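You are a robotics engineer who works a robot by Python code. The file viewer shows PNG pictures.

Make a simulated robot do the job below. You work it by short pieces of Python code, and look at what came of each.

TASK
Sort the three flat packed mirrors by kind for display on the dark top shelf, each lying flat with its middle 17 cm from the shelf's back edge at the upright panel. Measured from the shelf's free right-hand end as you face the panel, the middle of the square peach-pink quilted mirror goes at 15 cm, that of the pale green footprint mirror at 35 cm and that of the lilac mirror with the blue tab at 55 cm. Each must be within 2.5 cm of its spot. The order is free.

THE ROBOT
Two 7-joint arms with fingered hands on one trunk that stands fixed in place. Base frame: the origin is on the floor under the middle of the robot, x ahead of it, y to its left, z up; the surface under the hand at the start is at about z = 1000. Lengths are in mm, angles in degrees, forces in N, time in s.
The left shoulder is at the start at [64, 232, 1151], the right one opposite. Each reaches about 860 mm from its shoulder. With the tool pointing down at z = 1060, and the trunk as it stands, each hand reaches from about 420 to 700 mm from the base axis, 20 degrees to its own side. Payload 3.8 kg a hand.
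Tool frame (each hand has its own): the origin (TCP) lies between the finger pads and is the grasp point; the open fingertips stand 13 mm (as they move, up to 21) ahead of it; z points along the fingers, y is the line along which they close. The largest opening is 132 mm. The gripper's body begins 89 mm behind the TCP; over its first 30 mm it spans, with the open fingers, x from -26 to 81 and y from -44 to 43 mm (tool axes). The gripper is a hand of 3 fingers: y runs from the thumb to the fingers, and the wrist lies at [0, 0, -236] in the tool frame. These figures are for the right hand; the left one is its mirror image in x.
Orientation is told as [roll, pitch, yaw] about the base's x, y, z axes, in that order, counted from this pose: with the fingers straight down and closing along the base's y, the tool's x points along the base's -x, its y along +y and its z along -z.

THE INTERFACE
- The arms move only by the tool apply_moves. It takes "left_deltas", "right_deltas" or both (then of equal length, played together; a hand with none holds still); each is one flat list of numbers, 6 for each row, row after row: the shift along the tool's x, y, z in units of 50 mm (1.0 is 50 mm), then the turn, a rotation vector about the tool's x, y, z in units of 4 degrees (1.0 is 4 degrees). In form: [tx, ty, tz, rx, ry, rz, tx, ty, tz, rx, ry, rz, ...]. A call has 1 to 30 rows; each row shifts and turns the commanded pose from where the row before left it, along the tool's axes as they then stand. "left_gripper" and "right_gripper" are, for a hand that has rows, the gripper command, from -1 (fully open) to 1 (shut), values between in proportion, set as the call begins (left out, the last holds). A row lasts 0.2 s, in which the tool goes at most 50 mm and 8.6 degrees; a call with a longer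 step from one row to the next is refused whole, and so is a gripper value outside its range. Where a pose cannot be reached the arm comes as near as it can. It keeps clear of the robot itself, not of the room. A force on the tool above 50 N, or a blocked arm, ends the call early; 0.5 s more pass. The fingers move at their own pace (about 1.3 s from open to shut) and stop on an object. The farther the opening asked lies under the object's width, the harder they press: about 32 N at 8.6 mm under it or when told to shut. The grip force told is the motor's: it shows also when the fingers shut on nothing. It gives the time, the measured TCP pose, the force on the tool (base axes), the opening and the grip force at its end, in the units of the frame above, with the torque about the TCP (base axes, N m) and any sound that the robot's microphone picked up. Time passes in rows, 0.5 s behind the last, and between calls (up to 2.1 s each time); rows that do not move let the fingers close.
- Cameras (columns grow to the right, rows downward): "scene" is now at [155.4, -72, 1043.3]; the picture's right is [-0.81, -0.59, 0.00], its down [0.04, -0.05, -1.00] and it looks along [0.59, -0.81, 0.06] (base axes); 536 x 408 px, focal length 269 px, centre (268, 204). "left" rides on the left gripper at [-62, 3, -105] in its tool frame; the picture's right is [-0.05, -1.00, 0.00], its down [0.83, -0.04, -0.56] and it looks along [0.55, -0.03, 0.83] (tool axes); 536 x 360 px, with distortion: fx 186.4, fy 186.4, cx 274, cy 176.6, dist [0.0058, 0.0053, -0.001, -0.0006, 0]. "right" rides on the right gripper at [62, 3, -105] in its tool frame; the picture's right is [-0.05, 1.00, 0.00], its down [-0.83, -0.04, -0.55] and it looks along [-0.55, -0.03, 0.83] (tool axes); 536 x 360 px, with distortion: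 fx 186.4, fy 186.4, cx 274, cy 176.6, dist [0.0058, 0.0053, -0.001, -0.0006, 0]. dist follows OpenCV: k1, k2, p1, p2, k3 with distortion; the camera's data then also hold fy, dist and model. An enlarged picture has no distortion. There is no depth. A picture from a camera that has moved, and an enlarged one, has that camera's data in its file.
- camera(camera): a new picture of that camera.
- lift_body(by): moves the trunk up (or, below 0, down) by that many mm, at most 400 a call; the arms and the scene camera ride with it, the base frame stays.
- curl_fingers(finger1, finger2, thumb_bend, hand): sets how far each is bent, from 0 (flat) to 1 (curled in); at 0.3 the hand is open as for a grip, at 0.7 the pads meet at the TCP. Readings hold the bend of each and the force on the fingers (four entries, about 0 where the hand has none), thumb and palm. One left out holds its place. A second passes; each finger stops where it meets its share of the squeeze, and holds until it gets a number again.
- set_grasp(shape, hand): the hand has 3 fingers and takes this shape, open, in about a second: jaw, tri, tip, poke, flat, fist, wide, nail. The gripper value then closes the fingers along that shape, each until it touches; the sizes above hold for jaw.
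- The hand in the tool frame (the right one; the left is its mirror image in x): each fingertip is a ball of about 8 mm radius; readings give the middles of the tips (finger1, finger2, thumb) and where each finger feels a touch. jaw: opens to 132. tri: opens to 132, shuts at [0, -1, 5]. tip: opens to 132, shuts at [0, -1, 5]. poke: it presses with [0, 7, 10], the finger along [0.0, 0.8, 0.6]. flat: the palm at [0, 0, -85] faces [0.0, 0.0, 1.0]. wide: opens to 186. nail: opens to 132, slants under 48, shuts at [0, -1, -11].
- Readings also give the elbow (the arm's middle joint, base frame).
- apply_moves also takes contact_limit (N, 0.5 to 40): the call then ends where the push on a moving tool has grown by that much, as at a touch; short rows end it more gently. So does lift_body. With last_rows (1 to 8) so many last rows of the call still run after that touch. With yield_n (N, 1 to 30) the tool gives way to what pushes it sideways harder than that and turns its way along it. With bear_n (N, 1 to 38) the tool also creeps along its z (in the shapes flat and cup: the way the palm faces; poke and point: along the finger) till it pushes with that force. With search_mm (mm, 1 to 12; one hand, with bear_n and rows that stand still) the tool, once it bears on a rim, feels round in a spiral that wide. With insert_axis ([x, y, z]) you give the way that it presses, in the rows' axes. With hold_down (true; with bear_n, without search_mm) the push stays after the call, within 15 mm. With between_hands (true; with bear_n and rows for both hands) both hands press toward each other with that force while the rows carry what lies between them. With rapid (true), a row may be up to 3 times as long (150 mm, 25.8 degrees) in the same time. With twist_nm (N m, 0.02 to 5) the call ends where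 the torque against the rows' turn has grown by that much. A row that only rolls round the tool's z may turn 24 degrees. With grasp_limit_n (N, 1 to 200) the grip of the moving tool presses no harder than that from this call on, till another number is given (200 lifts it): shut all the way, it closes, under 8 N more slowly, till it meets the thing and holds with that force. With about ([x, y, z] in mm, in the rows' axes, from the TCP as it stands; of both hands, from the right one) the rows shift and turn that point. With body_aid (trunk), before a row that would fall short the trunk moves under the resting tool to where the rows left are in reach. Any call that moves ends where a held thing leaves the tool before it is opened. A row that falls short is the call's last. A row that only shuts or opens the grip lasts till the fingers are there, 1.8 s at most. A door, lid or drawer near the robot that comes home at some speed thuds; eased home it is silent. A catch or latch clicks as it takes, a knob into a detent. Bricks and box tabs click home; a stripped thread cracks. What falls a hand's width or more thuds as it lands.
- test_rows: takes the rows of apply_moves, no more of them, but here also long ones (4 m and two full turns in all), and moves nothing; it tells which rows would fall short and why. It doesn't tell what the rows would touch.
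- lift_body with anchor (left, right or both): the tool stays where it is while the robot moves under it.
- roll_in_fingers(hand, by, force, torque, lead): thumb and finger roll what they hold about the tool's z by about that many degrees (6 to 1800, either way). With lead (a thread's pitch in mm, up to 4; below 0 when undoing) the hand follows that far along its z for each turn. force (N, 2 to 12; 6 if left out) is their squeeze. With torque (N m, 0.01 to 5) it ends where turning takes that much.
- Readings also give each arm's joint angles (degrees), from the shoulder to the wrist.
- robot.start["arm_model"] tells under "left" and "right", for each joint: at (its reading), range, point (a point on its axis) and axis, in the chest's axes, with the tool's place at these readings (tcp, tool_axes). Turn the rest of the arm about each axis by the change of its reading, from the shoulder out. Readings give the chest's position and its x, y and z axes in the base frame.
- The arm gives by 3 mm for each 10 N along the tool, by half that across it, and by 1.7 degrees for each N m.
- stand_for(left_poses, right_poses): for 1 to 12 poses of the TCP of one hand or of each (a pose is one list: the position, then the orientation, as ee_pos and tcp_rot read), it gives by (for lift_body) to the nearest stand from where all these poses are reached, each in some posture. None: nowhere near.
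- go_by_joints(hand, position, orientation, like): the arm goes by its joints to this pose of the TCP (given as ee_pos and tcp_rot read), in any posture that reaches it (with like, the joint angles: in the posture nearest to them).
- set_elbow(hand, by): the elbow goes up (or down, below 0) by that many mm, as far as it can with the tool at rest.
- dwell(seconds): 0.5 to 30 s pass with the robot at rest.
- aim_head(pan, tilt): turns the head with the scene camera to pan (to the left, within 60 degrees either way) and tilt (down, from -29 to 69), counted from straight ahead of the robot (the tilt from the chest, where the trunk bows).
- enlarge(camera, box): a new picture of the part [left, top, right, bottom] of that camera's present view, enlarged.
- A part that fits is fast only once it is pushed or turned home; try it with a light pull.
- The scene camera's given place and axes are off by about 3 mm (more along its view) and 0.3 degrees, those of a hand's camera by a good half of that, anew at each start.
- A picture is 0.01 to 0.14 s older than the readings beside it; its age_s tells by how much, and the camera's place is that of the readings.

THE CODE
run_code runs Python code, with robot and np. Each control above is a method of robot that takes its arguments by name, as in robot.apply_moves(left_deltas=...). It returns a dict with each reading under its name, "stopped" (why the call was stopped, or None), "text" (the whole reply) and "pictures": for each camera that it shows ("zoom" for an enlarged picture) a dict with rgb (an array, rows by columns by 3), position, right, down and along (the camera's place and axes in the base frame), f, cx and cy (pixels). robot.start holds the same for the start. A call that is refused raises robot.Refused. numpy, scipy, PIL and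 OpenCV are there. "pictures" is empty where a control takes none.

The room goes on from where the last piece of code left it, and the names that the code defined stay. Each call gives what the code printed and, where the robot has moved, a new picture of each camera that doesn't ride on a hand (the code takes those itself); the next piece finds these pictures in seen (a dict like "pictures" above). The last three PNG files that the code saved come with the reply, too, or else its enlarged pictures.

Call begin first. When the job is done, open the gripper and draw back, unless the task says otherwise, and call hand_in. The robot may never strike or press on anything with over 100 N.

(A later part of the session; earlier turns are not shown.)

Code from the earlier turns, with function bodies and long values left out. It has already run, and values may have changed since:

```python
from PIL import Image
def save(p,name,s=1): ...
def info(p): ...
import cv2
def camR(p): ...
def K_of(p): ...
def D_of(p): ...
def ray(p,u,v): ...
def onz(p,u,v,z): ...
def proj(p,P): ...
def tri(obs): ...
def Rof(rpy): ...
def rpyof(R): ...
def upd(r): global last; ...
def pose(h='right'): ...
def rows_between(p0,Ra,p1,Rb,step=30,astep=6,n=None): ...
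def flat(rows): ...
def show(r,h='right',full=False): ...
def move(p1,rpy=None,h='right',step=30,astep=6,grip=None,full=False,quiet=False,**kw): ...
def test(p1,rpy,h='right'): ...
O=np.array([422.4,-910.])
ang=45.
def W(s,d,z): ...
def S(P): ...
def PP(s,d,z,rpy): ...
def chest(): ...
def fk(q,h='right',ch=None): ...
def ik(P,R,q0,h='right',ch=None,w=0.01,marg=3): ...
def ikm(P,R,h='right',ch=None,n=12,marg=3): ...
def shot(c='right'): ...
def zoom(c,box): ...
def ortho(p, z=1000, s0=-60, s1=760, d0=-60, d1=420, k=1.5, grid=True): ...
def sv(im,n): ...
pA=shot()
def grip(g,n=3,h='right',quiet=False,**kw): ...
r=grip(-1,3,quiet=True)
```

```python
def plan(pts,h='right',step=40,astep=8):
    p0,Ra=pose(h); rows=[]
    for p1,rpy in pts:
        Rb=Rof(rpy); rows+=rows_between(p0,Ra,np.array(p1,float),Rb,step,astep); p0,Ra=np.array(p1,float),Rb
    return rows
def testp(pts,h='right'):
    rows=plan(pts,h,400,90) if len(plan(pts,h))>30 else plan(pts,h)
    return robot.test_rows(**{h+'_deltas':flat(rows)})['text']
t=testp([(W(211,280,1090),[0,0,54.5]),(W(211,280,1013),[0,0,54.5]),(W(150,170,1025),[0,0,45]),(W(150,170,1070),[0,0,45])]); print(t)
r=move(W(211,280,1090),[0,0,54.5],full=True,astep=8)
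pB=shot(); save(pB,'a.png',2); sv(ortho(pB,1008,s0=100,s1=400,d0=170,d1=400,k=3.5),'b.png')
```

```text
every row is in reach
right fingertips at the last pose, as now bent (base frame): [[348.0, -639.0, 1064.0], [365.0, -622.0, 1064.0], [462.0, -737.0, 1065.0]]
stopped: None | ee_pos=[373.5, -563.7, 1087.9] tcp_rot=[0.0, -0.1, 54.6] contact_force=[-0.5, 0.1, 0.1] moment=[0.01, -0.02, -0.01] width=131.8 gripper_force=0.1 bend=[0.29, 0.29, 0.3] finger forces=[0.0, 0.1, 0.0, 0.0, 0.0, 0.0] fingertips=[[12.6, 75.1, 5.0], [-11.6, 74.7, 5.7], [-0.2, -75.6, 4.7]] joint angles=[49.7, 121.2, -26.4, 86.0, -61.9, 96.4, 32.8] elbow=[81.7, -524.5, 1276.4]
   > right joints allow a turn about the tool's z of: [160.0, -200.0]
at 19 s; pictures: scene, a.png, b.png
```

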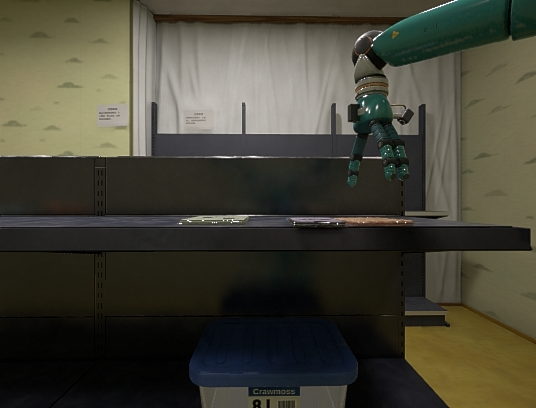

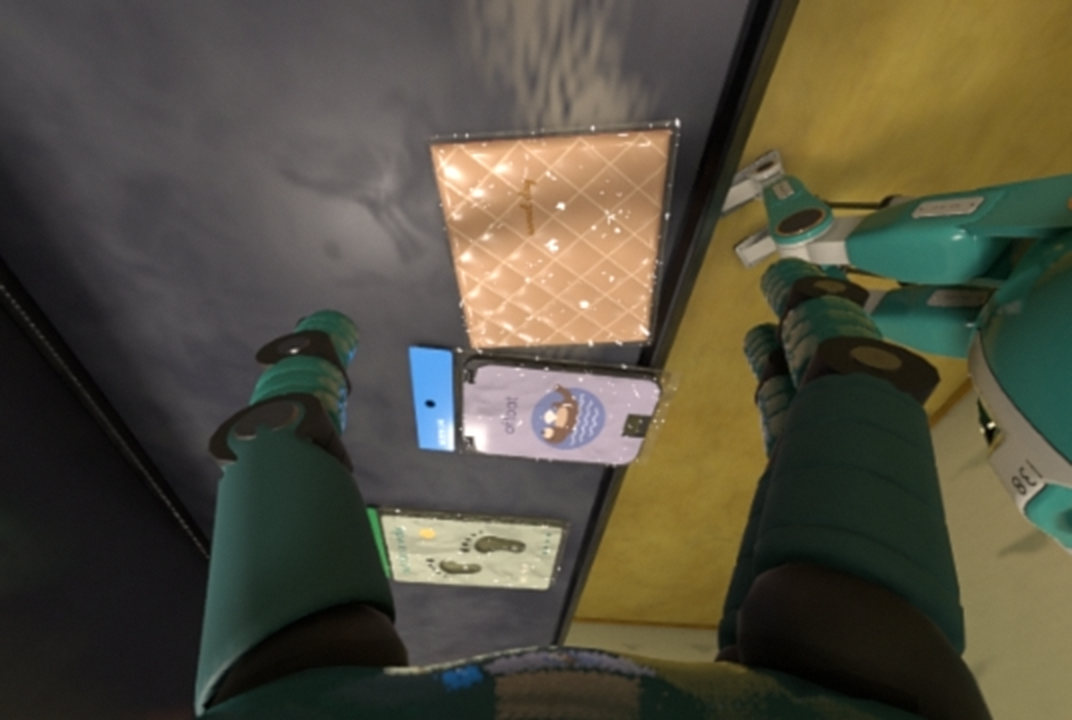

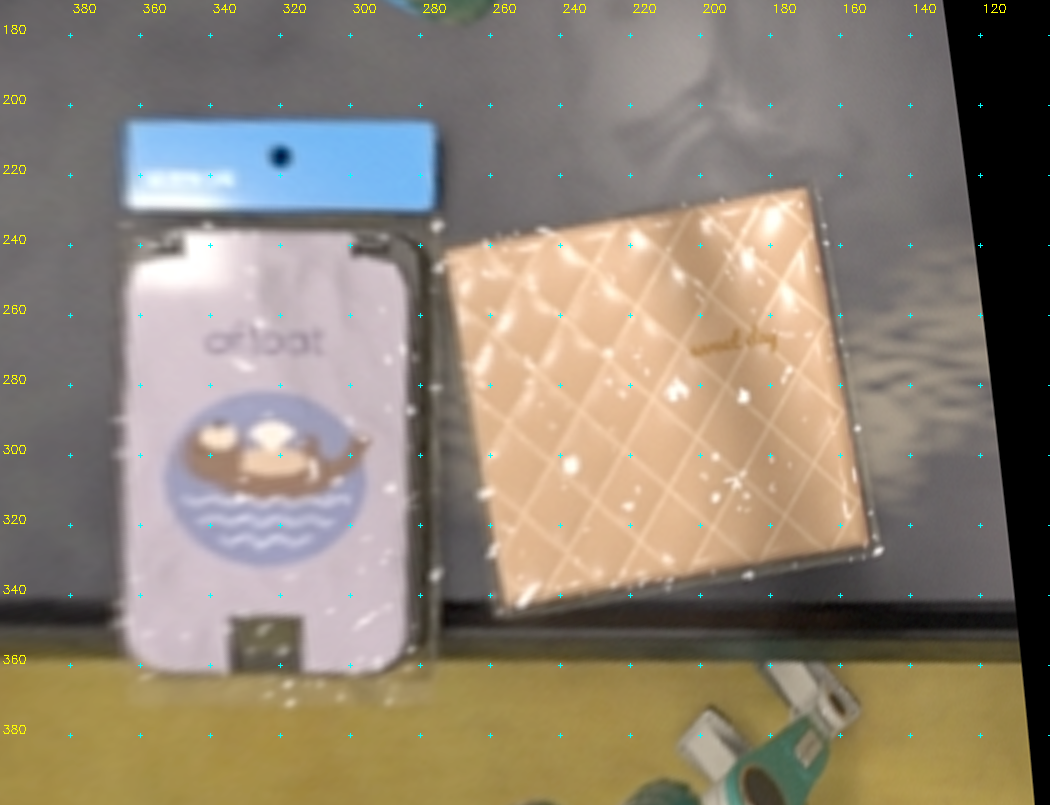

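```python
r=move(W(212,283,1030),[0,0,55],step=20)
print(S(pose()[0]))
r=move(W(212,283,1005),[0,0,55],step=1.5,contact_limit=2.0,full=True)
print(S(pose()[0]))
pC=shot(); save(pC,'a.png',2)
save(zoom('scene',[310,180,440,250]),'b.png',2)
```

```text
stopped: None | ee_pos=[372.4, -558.7, 1032.3] tcp_rot=[-0.1, -0.1, 54.4] contact_force=[-0.6, -0.3, -0.3] moment=[-0.03, -0.03, 0.04] width=131.8 gripper_force=0.0
   > right joints allow a turn about the tool's z of: [160.0, -200.0]
[ 213.05127317  283.76195129 1032.3       ]
stopped: stopped in row 16 (right hand): the force on the tool changed by as much as was asked; the commanded pose now lies on the row's line, as far along as the tool got | ee_pos=[373.0, -560.2, 1010.8] tcp_rot=[-0.2, 0.3, 55.0] contact_force=[0.8, -0.5, 0.8] moment=[-0.07, -0.1, 0.01] width=131.9 gripper_force=0.1 bend=[0.29, 0.29, 0.3] finger forces=[0.0, 0.0, 0.0, 0.0, 1.3, 0.0] fingertips=[[12.6, 75.1, 5.0], [-11.6, 74.7, 5.7], [-0.2, -75.6, 4.7]] joint angles=[48.0, 122.8, -37.8, 94.6, -61.0, 81.3, 33.3] elbow=[80.1, -521.0, 1277.8]
   > right joints allow a turn about the tool's z of: [160.0, -200.0]
   > stopped in row 16 (right hand): the force on the tool changed by as much as was asked; the commanded pose now lies on the row's line, as far along as the tool got
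[ 212.41487707  282.27702705 1010.8       ]
at 24 s; pictures: scene, a.png, b.png
```

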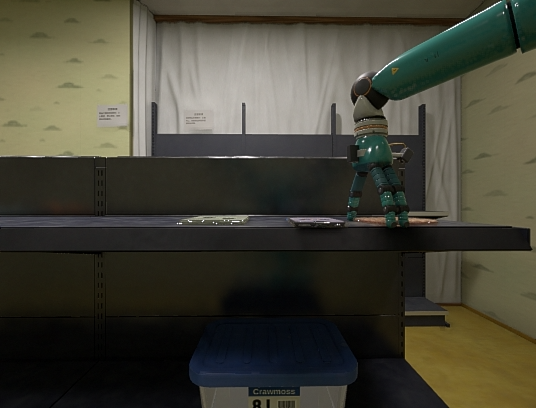

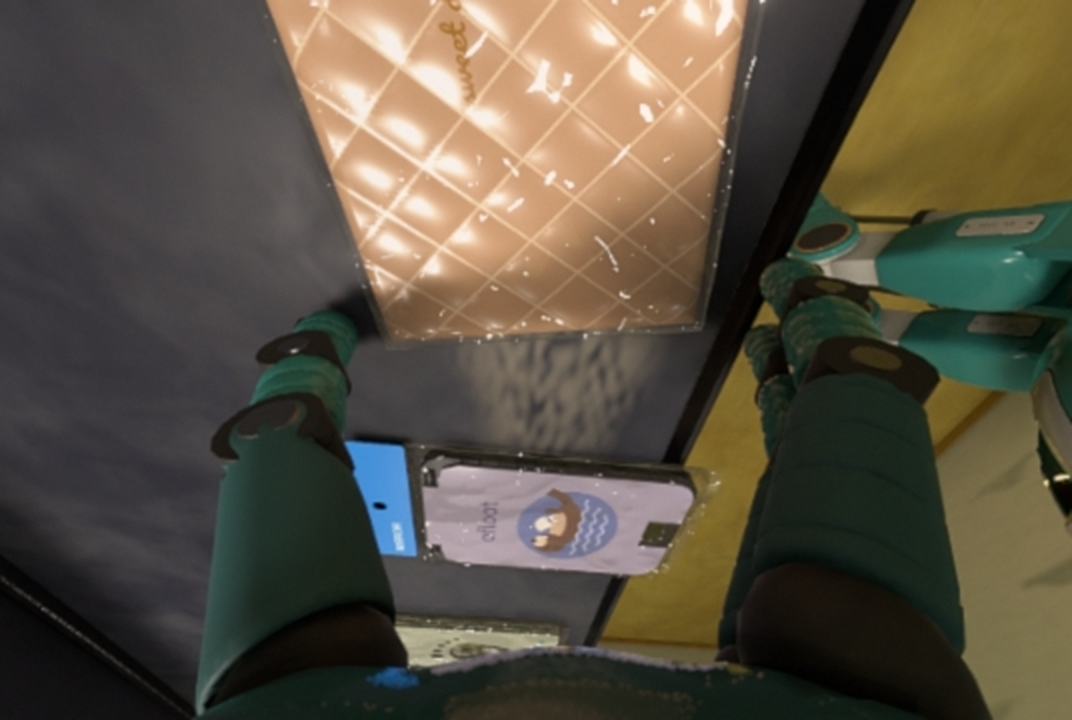

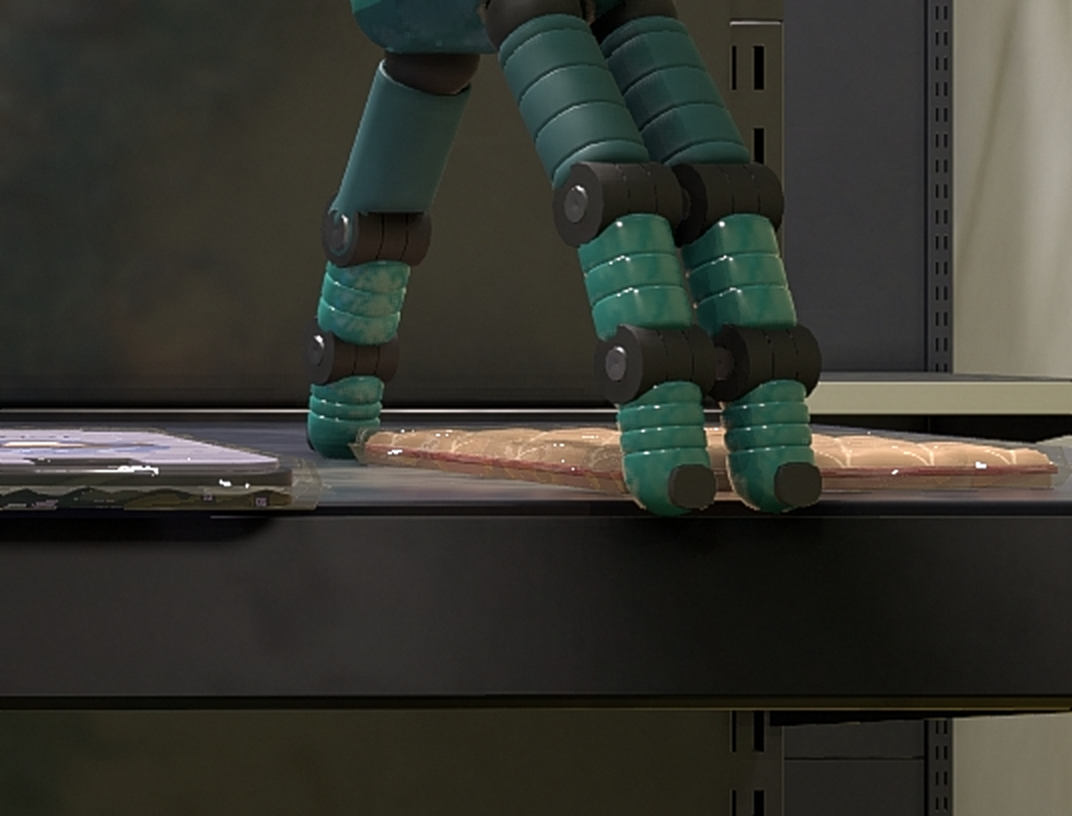

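```python
sv(ortho(pC,1007,s0=80,s1=400,d0=170,d1=400,k=3.2),'a.png')
r=move(pose()[0]+[0,0,25],[0,0,55],step=8)
r=move(W(200,283,1110),[0,0,55],step=25)
pD=shot(); sv(ortho(pD,1007,s0=80,s1=400,d0=170,d1=400,k=3.2),'b.png'); save(pD,'c.png',2)
```

```text
stopped: None | ee_pos=[372.2, -560.4, 1036.7] tcp_rot=[0.3, -0.3, 55.0] contact_force=[0.2, 0.7, -0.1] moment=[-0.02, 0.0, 0.02] width=131.9 gripper_force=0.0
   > right joints allow a turn about the tool's z of: [160.0, -200.0]
stopped: None | ee_pos=[365.2, -568.7, 1108.8] tcp_rot=[0.0, 0.4, 55.2] contact_force=[0.2, -1.1, -0.6] moment=[-0.01, -0.01, 0.01] width=131.9 gripper_force=0.1
   > right joints allow a turn about the tool's z of: [160.0, -200.0]
at 26 s; pictures: scene, a.png, b.png, c.png
```

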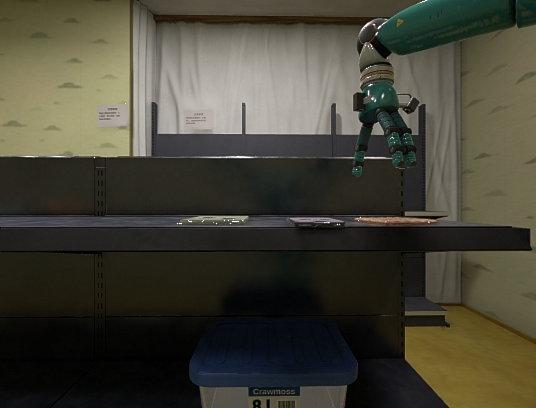

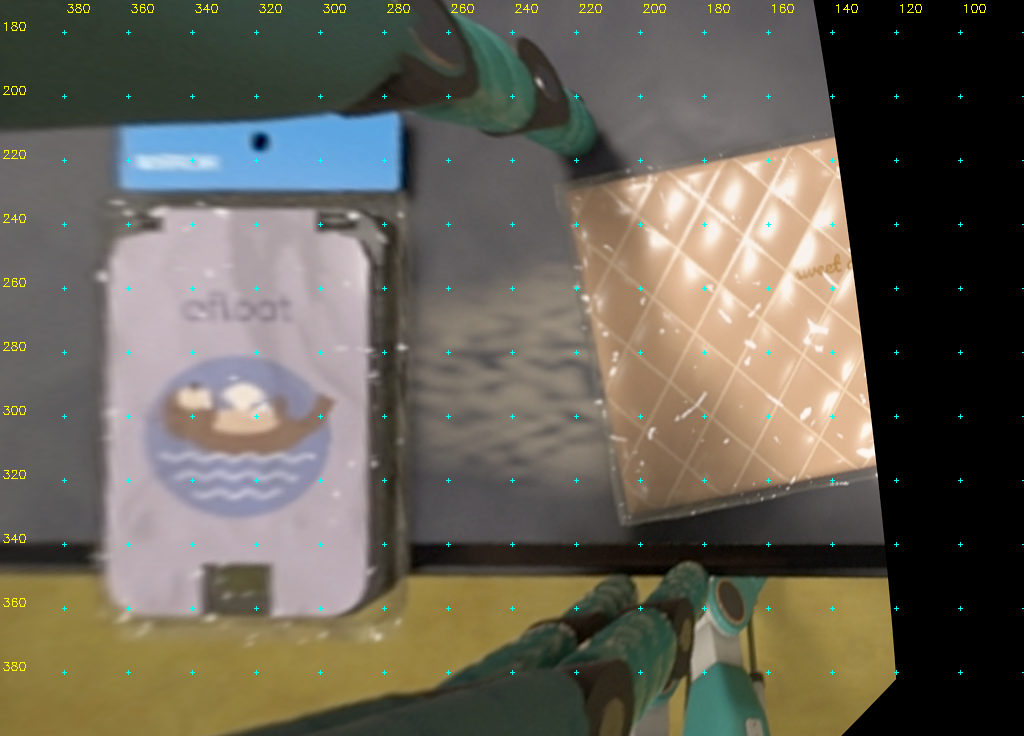

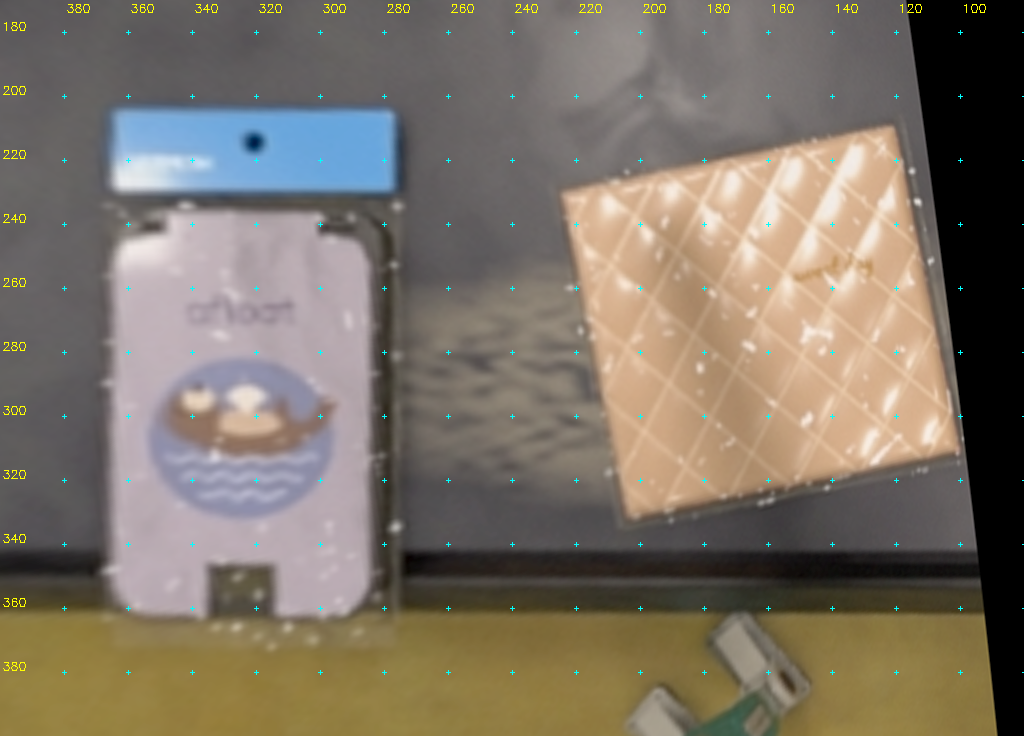

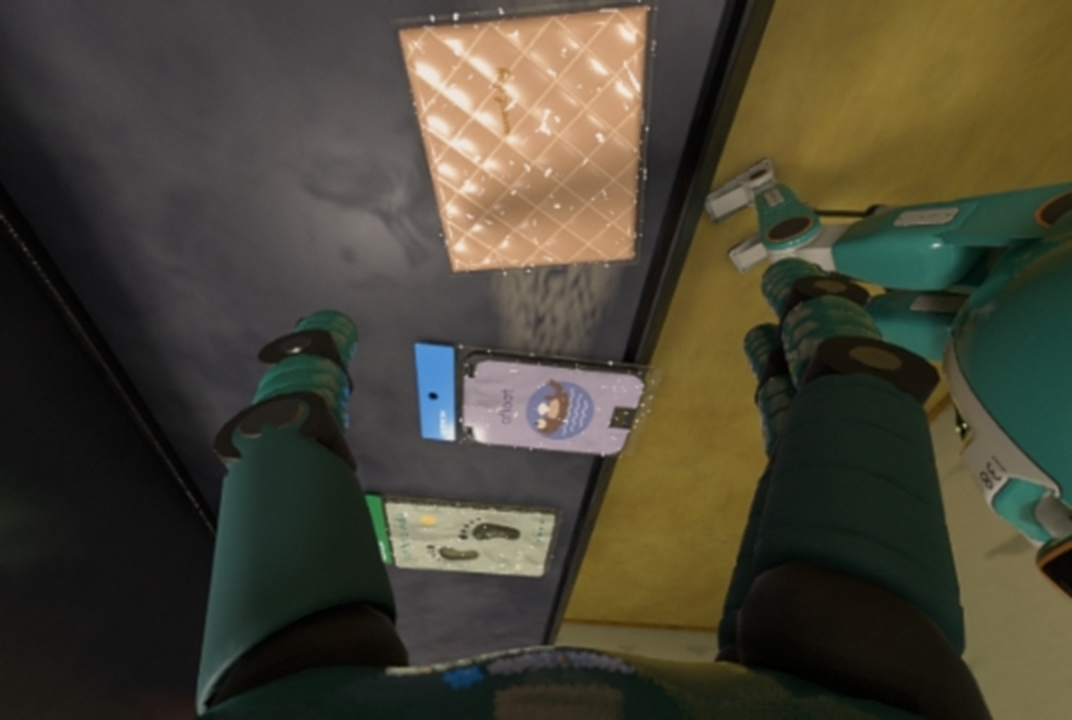

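```python
r=move(W(162,271,1060),[0,0,56.4],step=20)
r=move(W(162,271,1025),[0,0,56.4],step=10)
print(S(pose()[0]))
r=move(W(162,271,1005),[0,0,56.4],step=1.0,contact_limit=1.5,full=True)
print(S(pose()[0]))
pC=shot(); save(pC,'a.png',2)
save(zoom('scene',[330,180,460,250]),'b.png',2)
```

```text
stopped: None | ee_pos=[344.2, -602.7, 1061.0] tcp_rot=[0.0, -0.1, 56.5] contact_force=[-0.2, 0.6, -0.1] moment=[0.02, 0.0, 0.01] width=131.9 gripper_force=0.1
   > right joints allow a turn about the tool's z of: [170.0, -190.0]
stopped: None | ee_pos=[345.7, -604.1, 1025.3] tcp_rot=[0.0, 0.0, 56.5] contact_force=[0.0, 0.2, 0.4] moment=[-0.02, 0.02, 0.04] width=131.9 gripper_force=0.0
   > right joints allow a turn about the tool's z of: [170.0, -190.0]
[ 162.06887425  270.53905448 1025.3       ]
stopped: stopped in row 15 (right hand): the force on the tool changed by as much as was asked; the commanded pose now lies on the row's line, as far along as the tool got | ee_pos=[345.3, -603.3, 1011.4] tcp_rot=[0.0, 0.0, 56.4] contact_force=[-0.4, -0.2, 1.2] moment=[-0.01, 0.01, -0.01] width=130.8 gripper_force=0.0 bend=[0.3, 0.3, 0.3] finger forces=[0.3, 0.2, 0.0, 0.0, 0.5, 0.0] fingertips=[[12.2, 74.0, 4.5], [-12.3, 74.4, 4.5], [-0.2, -75.6, 4.7]] joint angles=[50.7, 126.6, -47.7, 90.2, -56.7, 78.8, 21.3] elbow=[62.5, -517.6, 1288.2]
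   > right joints allow a turn about the tool's z of: [170.0, -190.0]
   > stopped in row 15 (right hand): the force on the tool changed by as much as was asked; the commanded pose now lies on the row's line, as far along as the tool got
[ 162.35171696  271.38758262 1011.4       ]
at 32 s; pictures: scene, a.png, b.png
```

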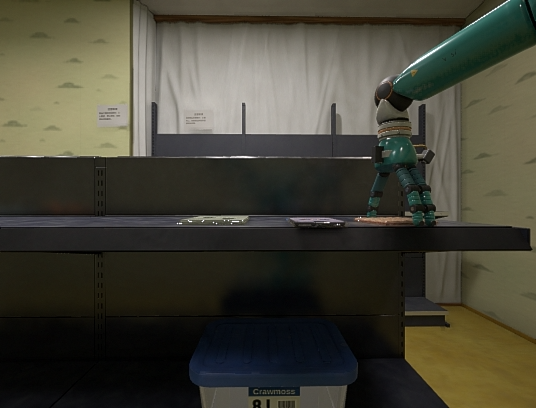

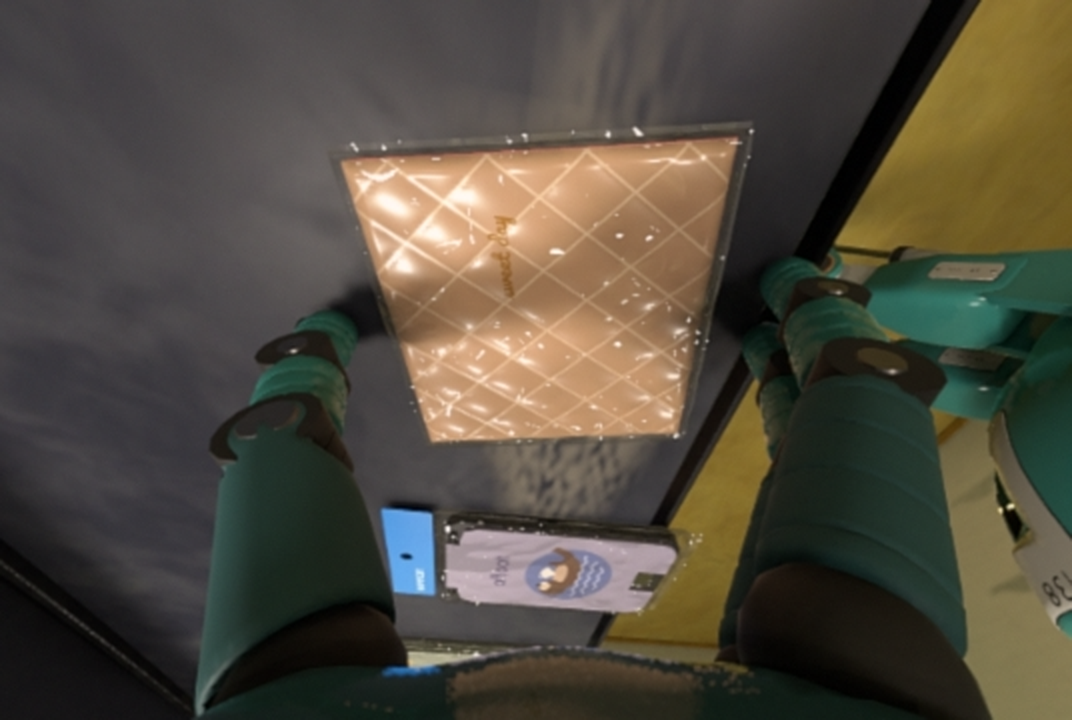

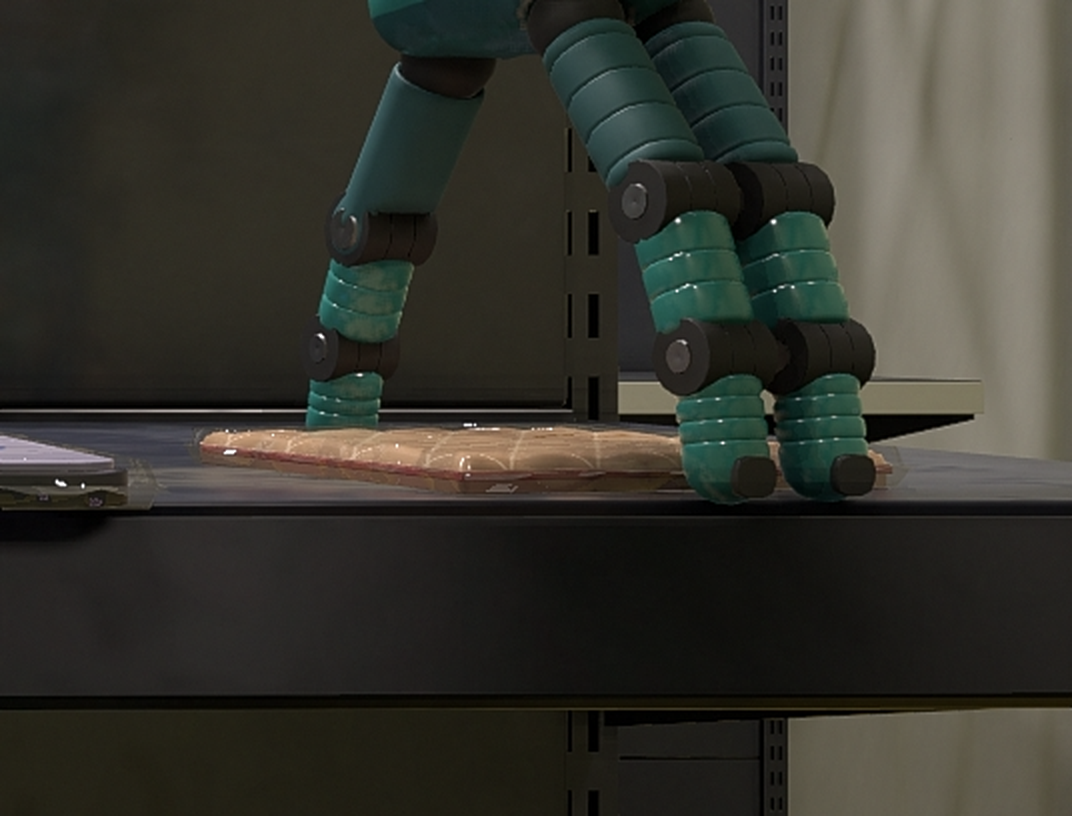

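```python
r=grip(1,6,grasp_limit_n=6)
pC=shot(); save(pC,'a.png',2)
save(zoom('scene',[330,180,460,250]),'b.png',2)
```

```text
stopped: None | ee_pos=[345.5, -604.1, 1013.6] tcp_rot=[0.2, 0.0, 56.4] contact_force=[0.6, 0.5, 2.5] moment=[0.07, 0.08, -0.04] width=99.9 gripper_force=5.6 bend=[0.4, 0.4, 0.39] finger forces=[3.9, 3.6, 0.0, 0.0, 5.4, 0.0] fingertips=[[11.9, 57.1, 4.8], [-12.4, 56.4, 5.1], [0.2, -61.7, 4.0]] joint angles=[50.7, 126.4, -47.4, 89.9, -56.7, 79.3, 21.2] elbow=[63.3, -516.9, 1293.2]
   > right joints allow a turn about the tool's z of: [170.0, -190.0]
at 34 s; pictures: scene, a.png, b.png
```

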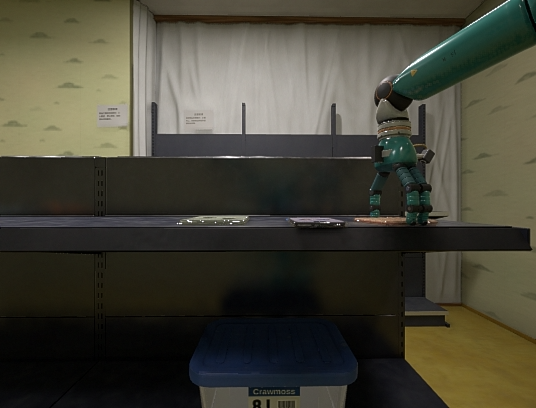

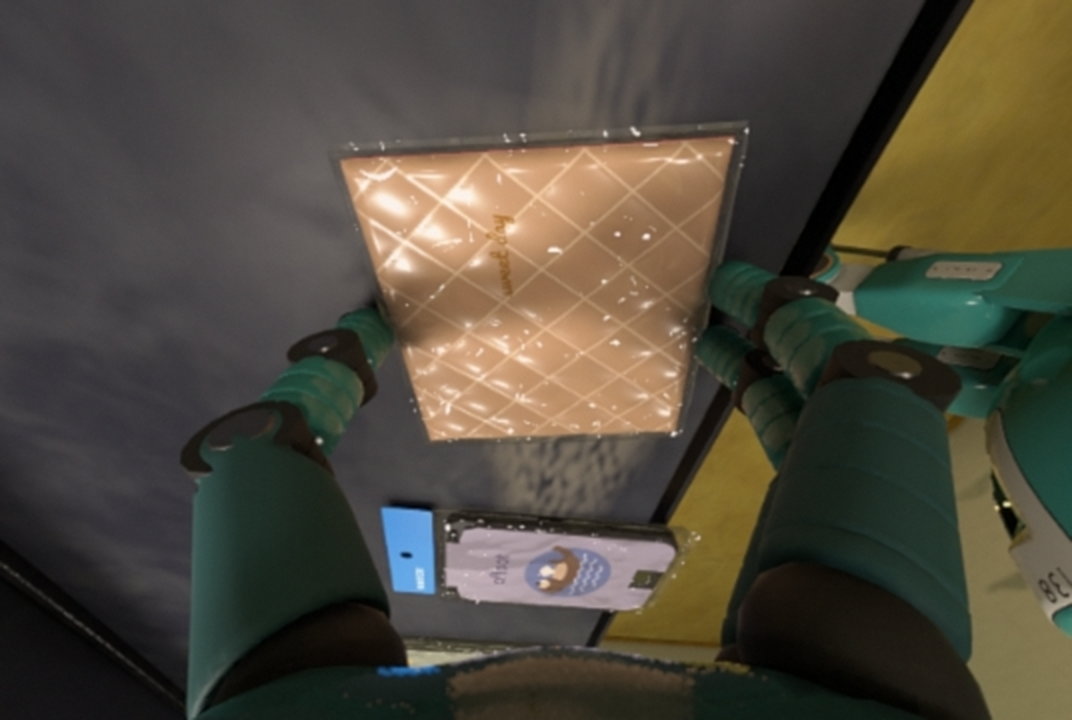

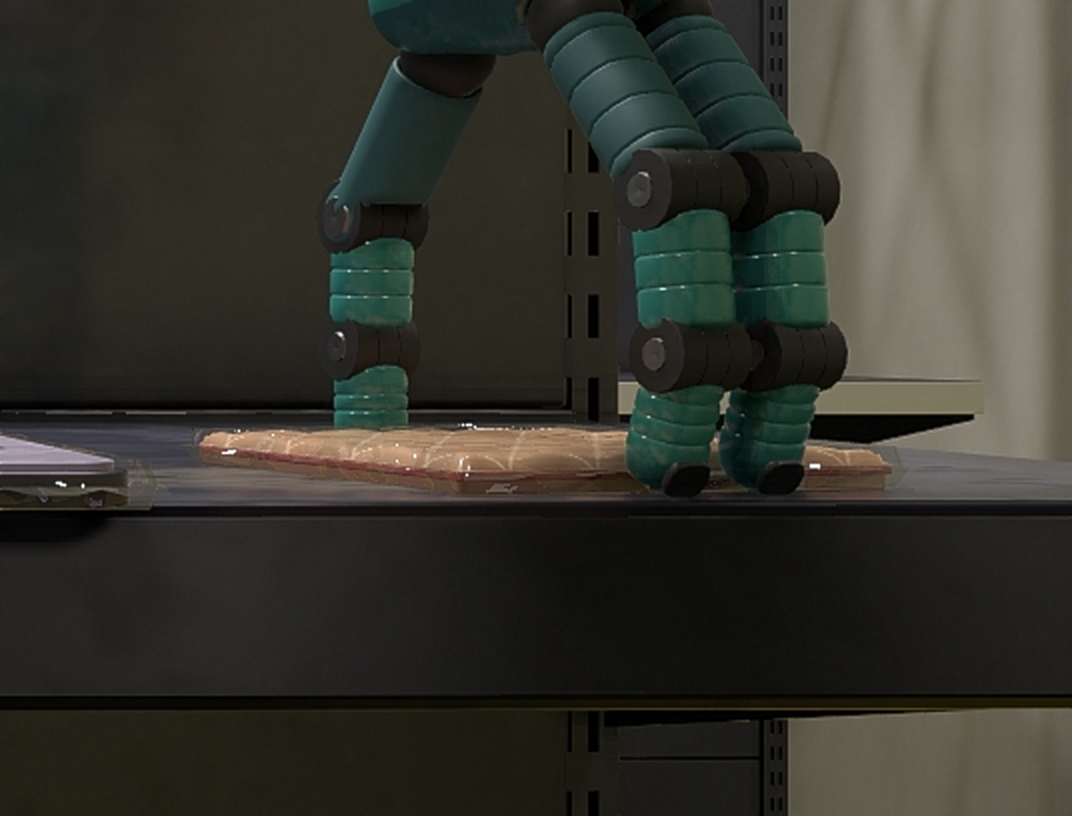

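```python
r=move(pose()[0]+[0,0,10],None,step=2.5,full=True)
r=upd(robot.dwell(seconds=1)); show(r)
pC=shot(); save(pC,'a.png',2)
save(zoom('scene',[330,180,460,250]),'b.png',2)
```

```text
stopped: None | ee_pos=[345.6, -603.7, 1022.0] tcp_rot=[-0.1, 0.0, 56.4] contact_force=[-0.2, -0.1, -0.4] moment=[0.01, 0.01, -0.01] width=99.3 gripper_force=5.7 bend=[0.41, 0.41, 0.39] finger forces=[3.4, 3.3, 0.0, 0.0, 6.5, 0.1] fingertips=[[11.8, 55.7, 4.8], [-11.7, 55.8, 4.9], [0.2, -61.7, 4.0]] joint angles=[50.8, 126.9, -46.6, 89.4, -56.5, 80.4, 21.1] elbow=[60.1, -516.0, 1292.2]
   > right joints allow a turn about the tool's z of: [170.0, -190.0]
stopped: None | ee_pos=[345.7, -603.8, 1021.9] tcp_rot=[-0.1, 0.0, 56.4] contact_force=[-0.3, -0.3, -1.4] moment=[-0.01, 0.03, 0.01] width=99.3 gripper_force=6.4
at 36 s; pictures: scene, a.png, b.png
```

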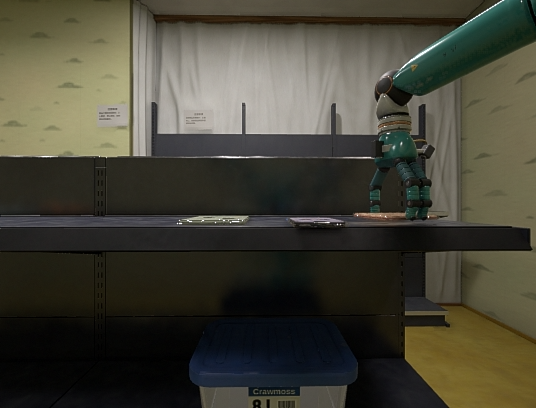

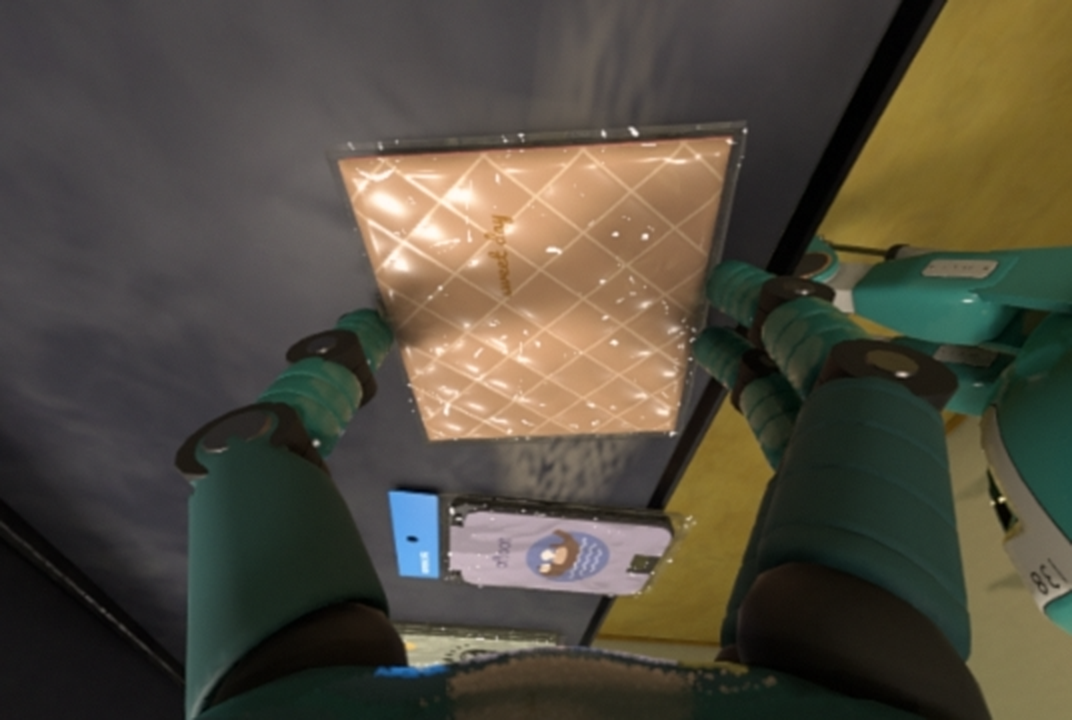

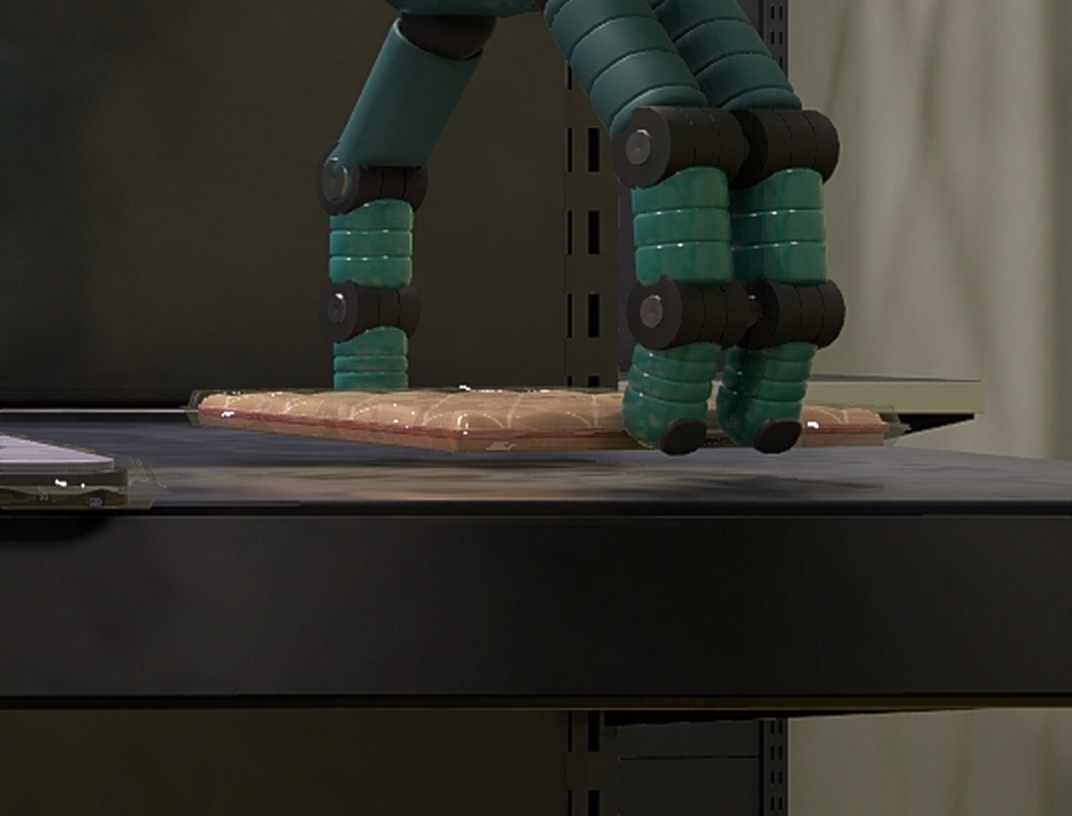

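```python
print(testp([(W(149,172,1023),[0,0,45]),(W(149,172,1011),[0,0,45]),(W(149,172,1060),[0,0,45])]))
r=move(W(149,172,1023),[0,0,45],step=8,astep=2,full=True)
print(S(pose()[0]))
pC=shot(); save(pC,'a.png',2); sv(ortho(pC,1016,s0=-20,s1=320,d0=-20,d1=300,k=3),'b.png')
```

```text
every row is in reach
right fingertips at the last pose, as now bent (base frame): [[358.0, -653.0, 1055.0], [375.0, -636.0, 1055.0], [450.0, -728.0, 1056.0]]
stopped: None | ee_pos=[406.2, -684.3, 1021.7] tcp_rot=[0.1, 0.0, 45.0] contact_force=[-1.1, 0.6, -1.1] moment=[-0.01, 0.01, 0.02] width=99.3 gripper_force=6.1 bend=[0.41, 0.41, 0.39] finger forces=[3.3, 3.2, 0.0, 0.0, 6.5, 0.1] fingertips=[[11.8, 55.7, 4.8], [-11.7, 55.8, 4.9], [0.2, -61.7, 4.0]] joint angles=[62.0, 99.6, -30.3, 54.7, -86.9, 103.8, 22.0] elbow=[150.9, -543.3, 1187.8]
   > right joints allow a turn about the tool's z of: [150.0, -190.0]
[ 148.13887066  171.04913037 1021.7       ]
at 39 s; pictures: scene, a.png, b.png
```

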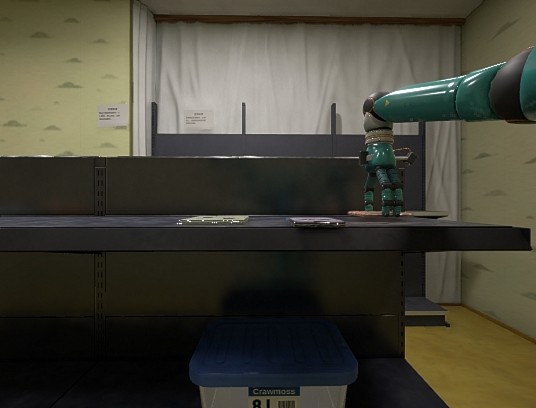

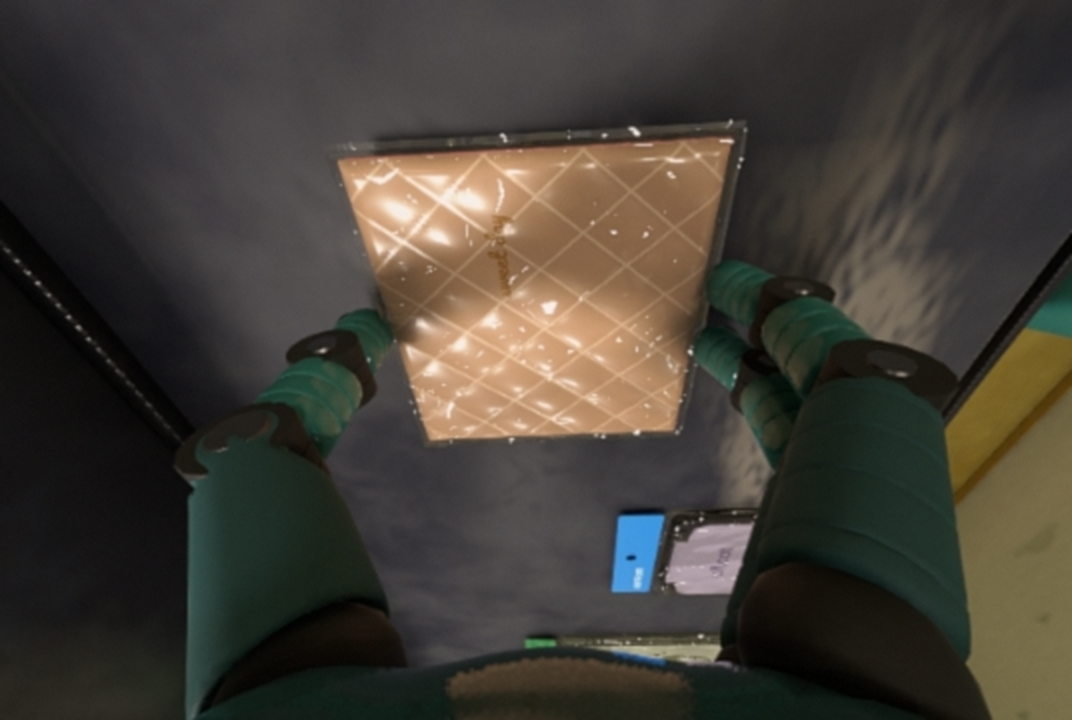

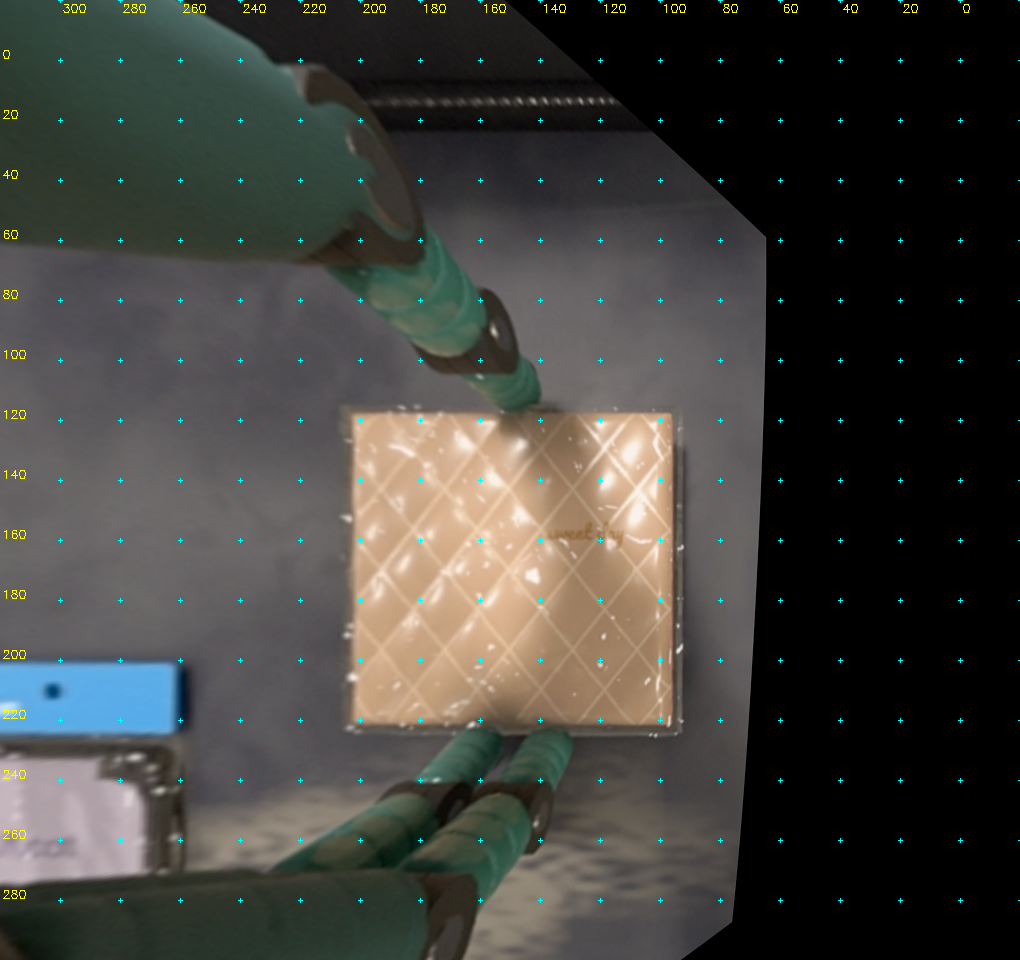

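```python
p=pose()[0]
r=move([p[0],p[1],1009],[0,0,45],step=1.0,contact_limit=2.0,full=True)
r=grip(-1,5)
p=pose()[0]
r=move([p[0],p[1],1045],[0,0,45],step=7)
print(testp([(W(130,250,1130),[0,0,45])]))
r=move(W(130,250,1130),[0,0,45],step=25,full=True)
pC=shot(); save(pC,'a.png',2); sv(ortho(pC,1005),'b.png')
```

```text
stopped: stopped in row 13 (right hand): the force on the tool changed by as much as was asked; the commanded pose now lies on the row's line, as far along as the tool got | ee_pos=[406.8, -683.9, 1012.7] tcp_rot=[0.2, 0.1, 45.0] contact_force=[-1.0, 0.0, 0.1] moment=[0.08, 0.07, 0.02] width=96.9 gripper_force=5.8 bend=[0.41, 0.41, 0.39] finger forces=[3.9, 4.2, 0.0, 0.1, 7.0, 0.0] fingertips=[[11.8, 55.7, 4.8], [-11.7, 55.8, 4.9], [0.2, -61.7, 4.0]] joint angles=[59.6, 100.0, -30.4, 55.8, -85.2, 101.9, 22.5] elbow=[148.4, -544.2, 1184.4]
   > right joints allow a turn about the tool's z of: [150.0, -190.0]
   > stopped in row 13 (right hand): the force on the tool changed by as much as was asked; the commanded pose now lies on the row's line, as far along as the tool got
stopped: None | ee_pos=[406.9, -684.1, 1012.8] tcp_rot=[0.1, 0.1, 45.0] contact_force=[0.9, 0.1, -0.4] moment=[-0.01, -0.01, -0.01] width=131.4 gripper_force=0.0 bend=[0.3, 0.3, 0.3] finger forces=[0.0, 0.1, 0.1, 0.0, 0.0, 0.0] fingertips=[[13.0, 75.1, 4.9], [-11.3, 74.1, 4.8], [0.1, -75.4, 3.8]] joint angles=[59.4, 100.2, -30.4, 56.0, -85.1, 101.7, 22.6] elbow=[147.8, -547.3, 1186.5]
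   > right joints allow a turn about the tool's z of: [150.0, -190.0]
stopped: None | ee_pos=[404.9, -683.3, 1046.4] tcp_rot=[0.0, 0.0, 45.1] contact_force=[-0.4, -0.1, 0.3] moment=[-0.05, 0.04, -0.02] width=131.4 gripper_force=0.0
   > right joints allow a turn about the tool's z of: [150.0, -190.0]
every row is in reach
right fingertips at the last pose, as now bent (base frame): [[277.0, -597.0, 1123.0], [295.0, -581.0, 1123.0], [392.0, -695.0, 1125.0]]
stopped: None | ee_pos=[337.7, -641.5, 1126.9] tcp_rot=[0.1, 0.1, 45.1] contact_force=[0.6, -0.3, 0.4] moment=[0.01, -0.01, 0.0] width=131.4 gripper_force=0.1 bend=[0.3, 0.3, 0.3] finger forces=[0.0, 0.1, 0.0, 0.0, 0.0, 0.0] fingertips=[[13.0, 75.1, 4.9], [-11.3, 74.1, 4.8], [0.1, -75.4, 3.8]] joint angles=[58.8, 120.1, -32.2, 69.7, -67.8, 106.4, 27.2] elbow=[75.2, -531.4, 1268.8]
   > right joints allow a turn about the tool's z of: [160.0, -200.0]
at 47 s; pictures: scene, a.png, b.png
```

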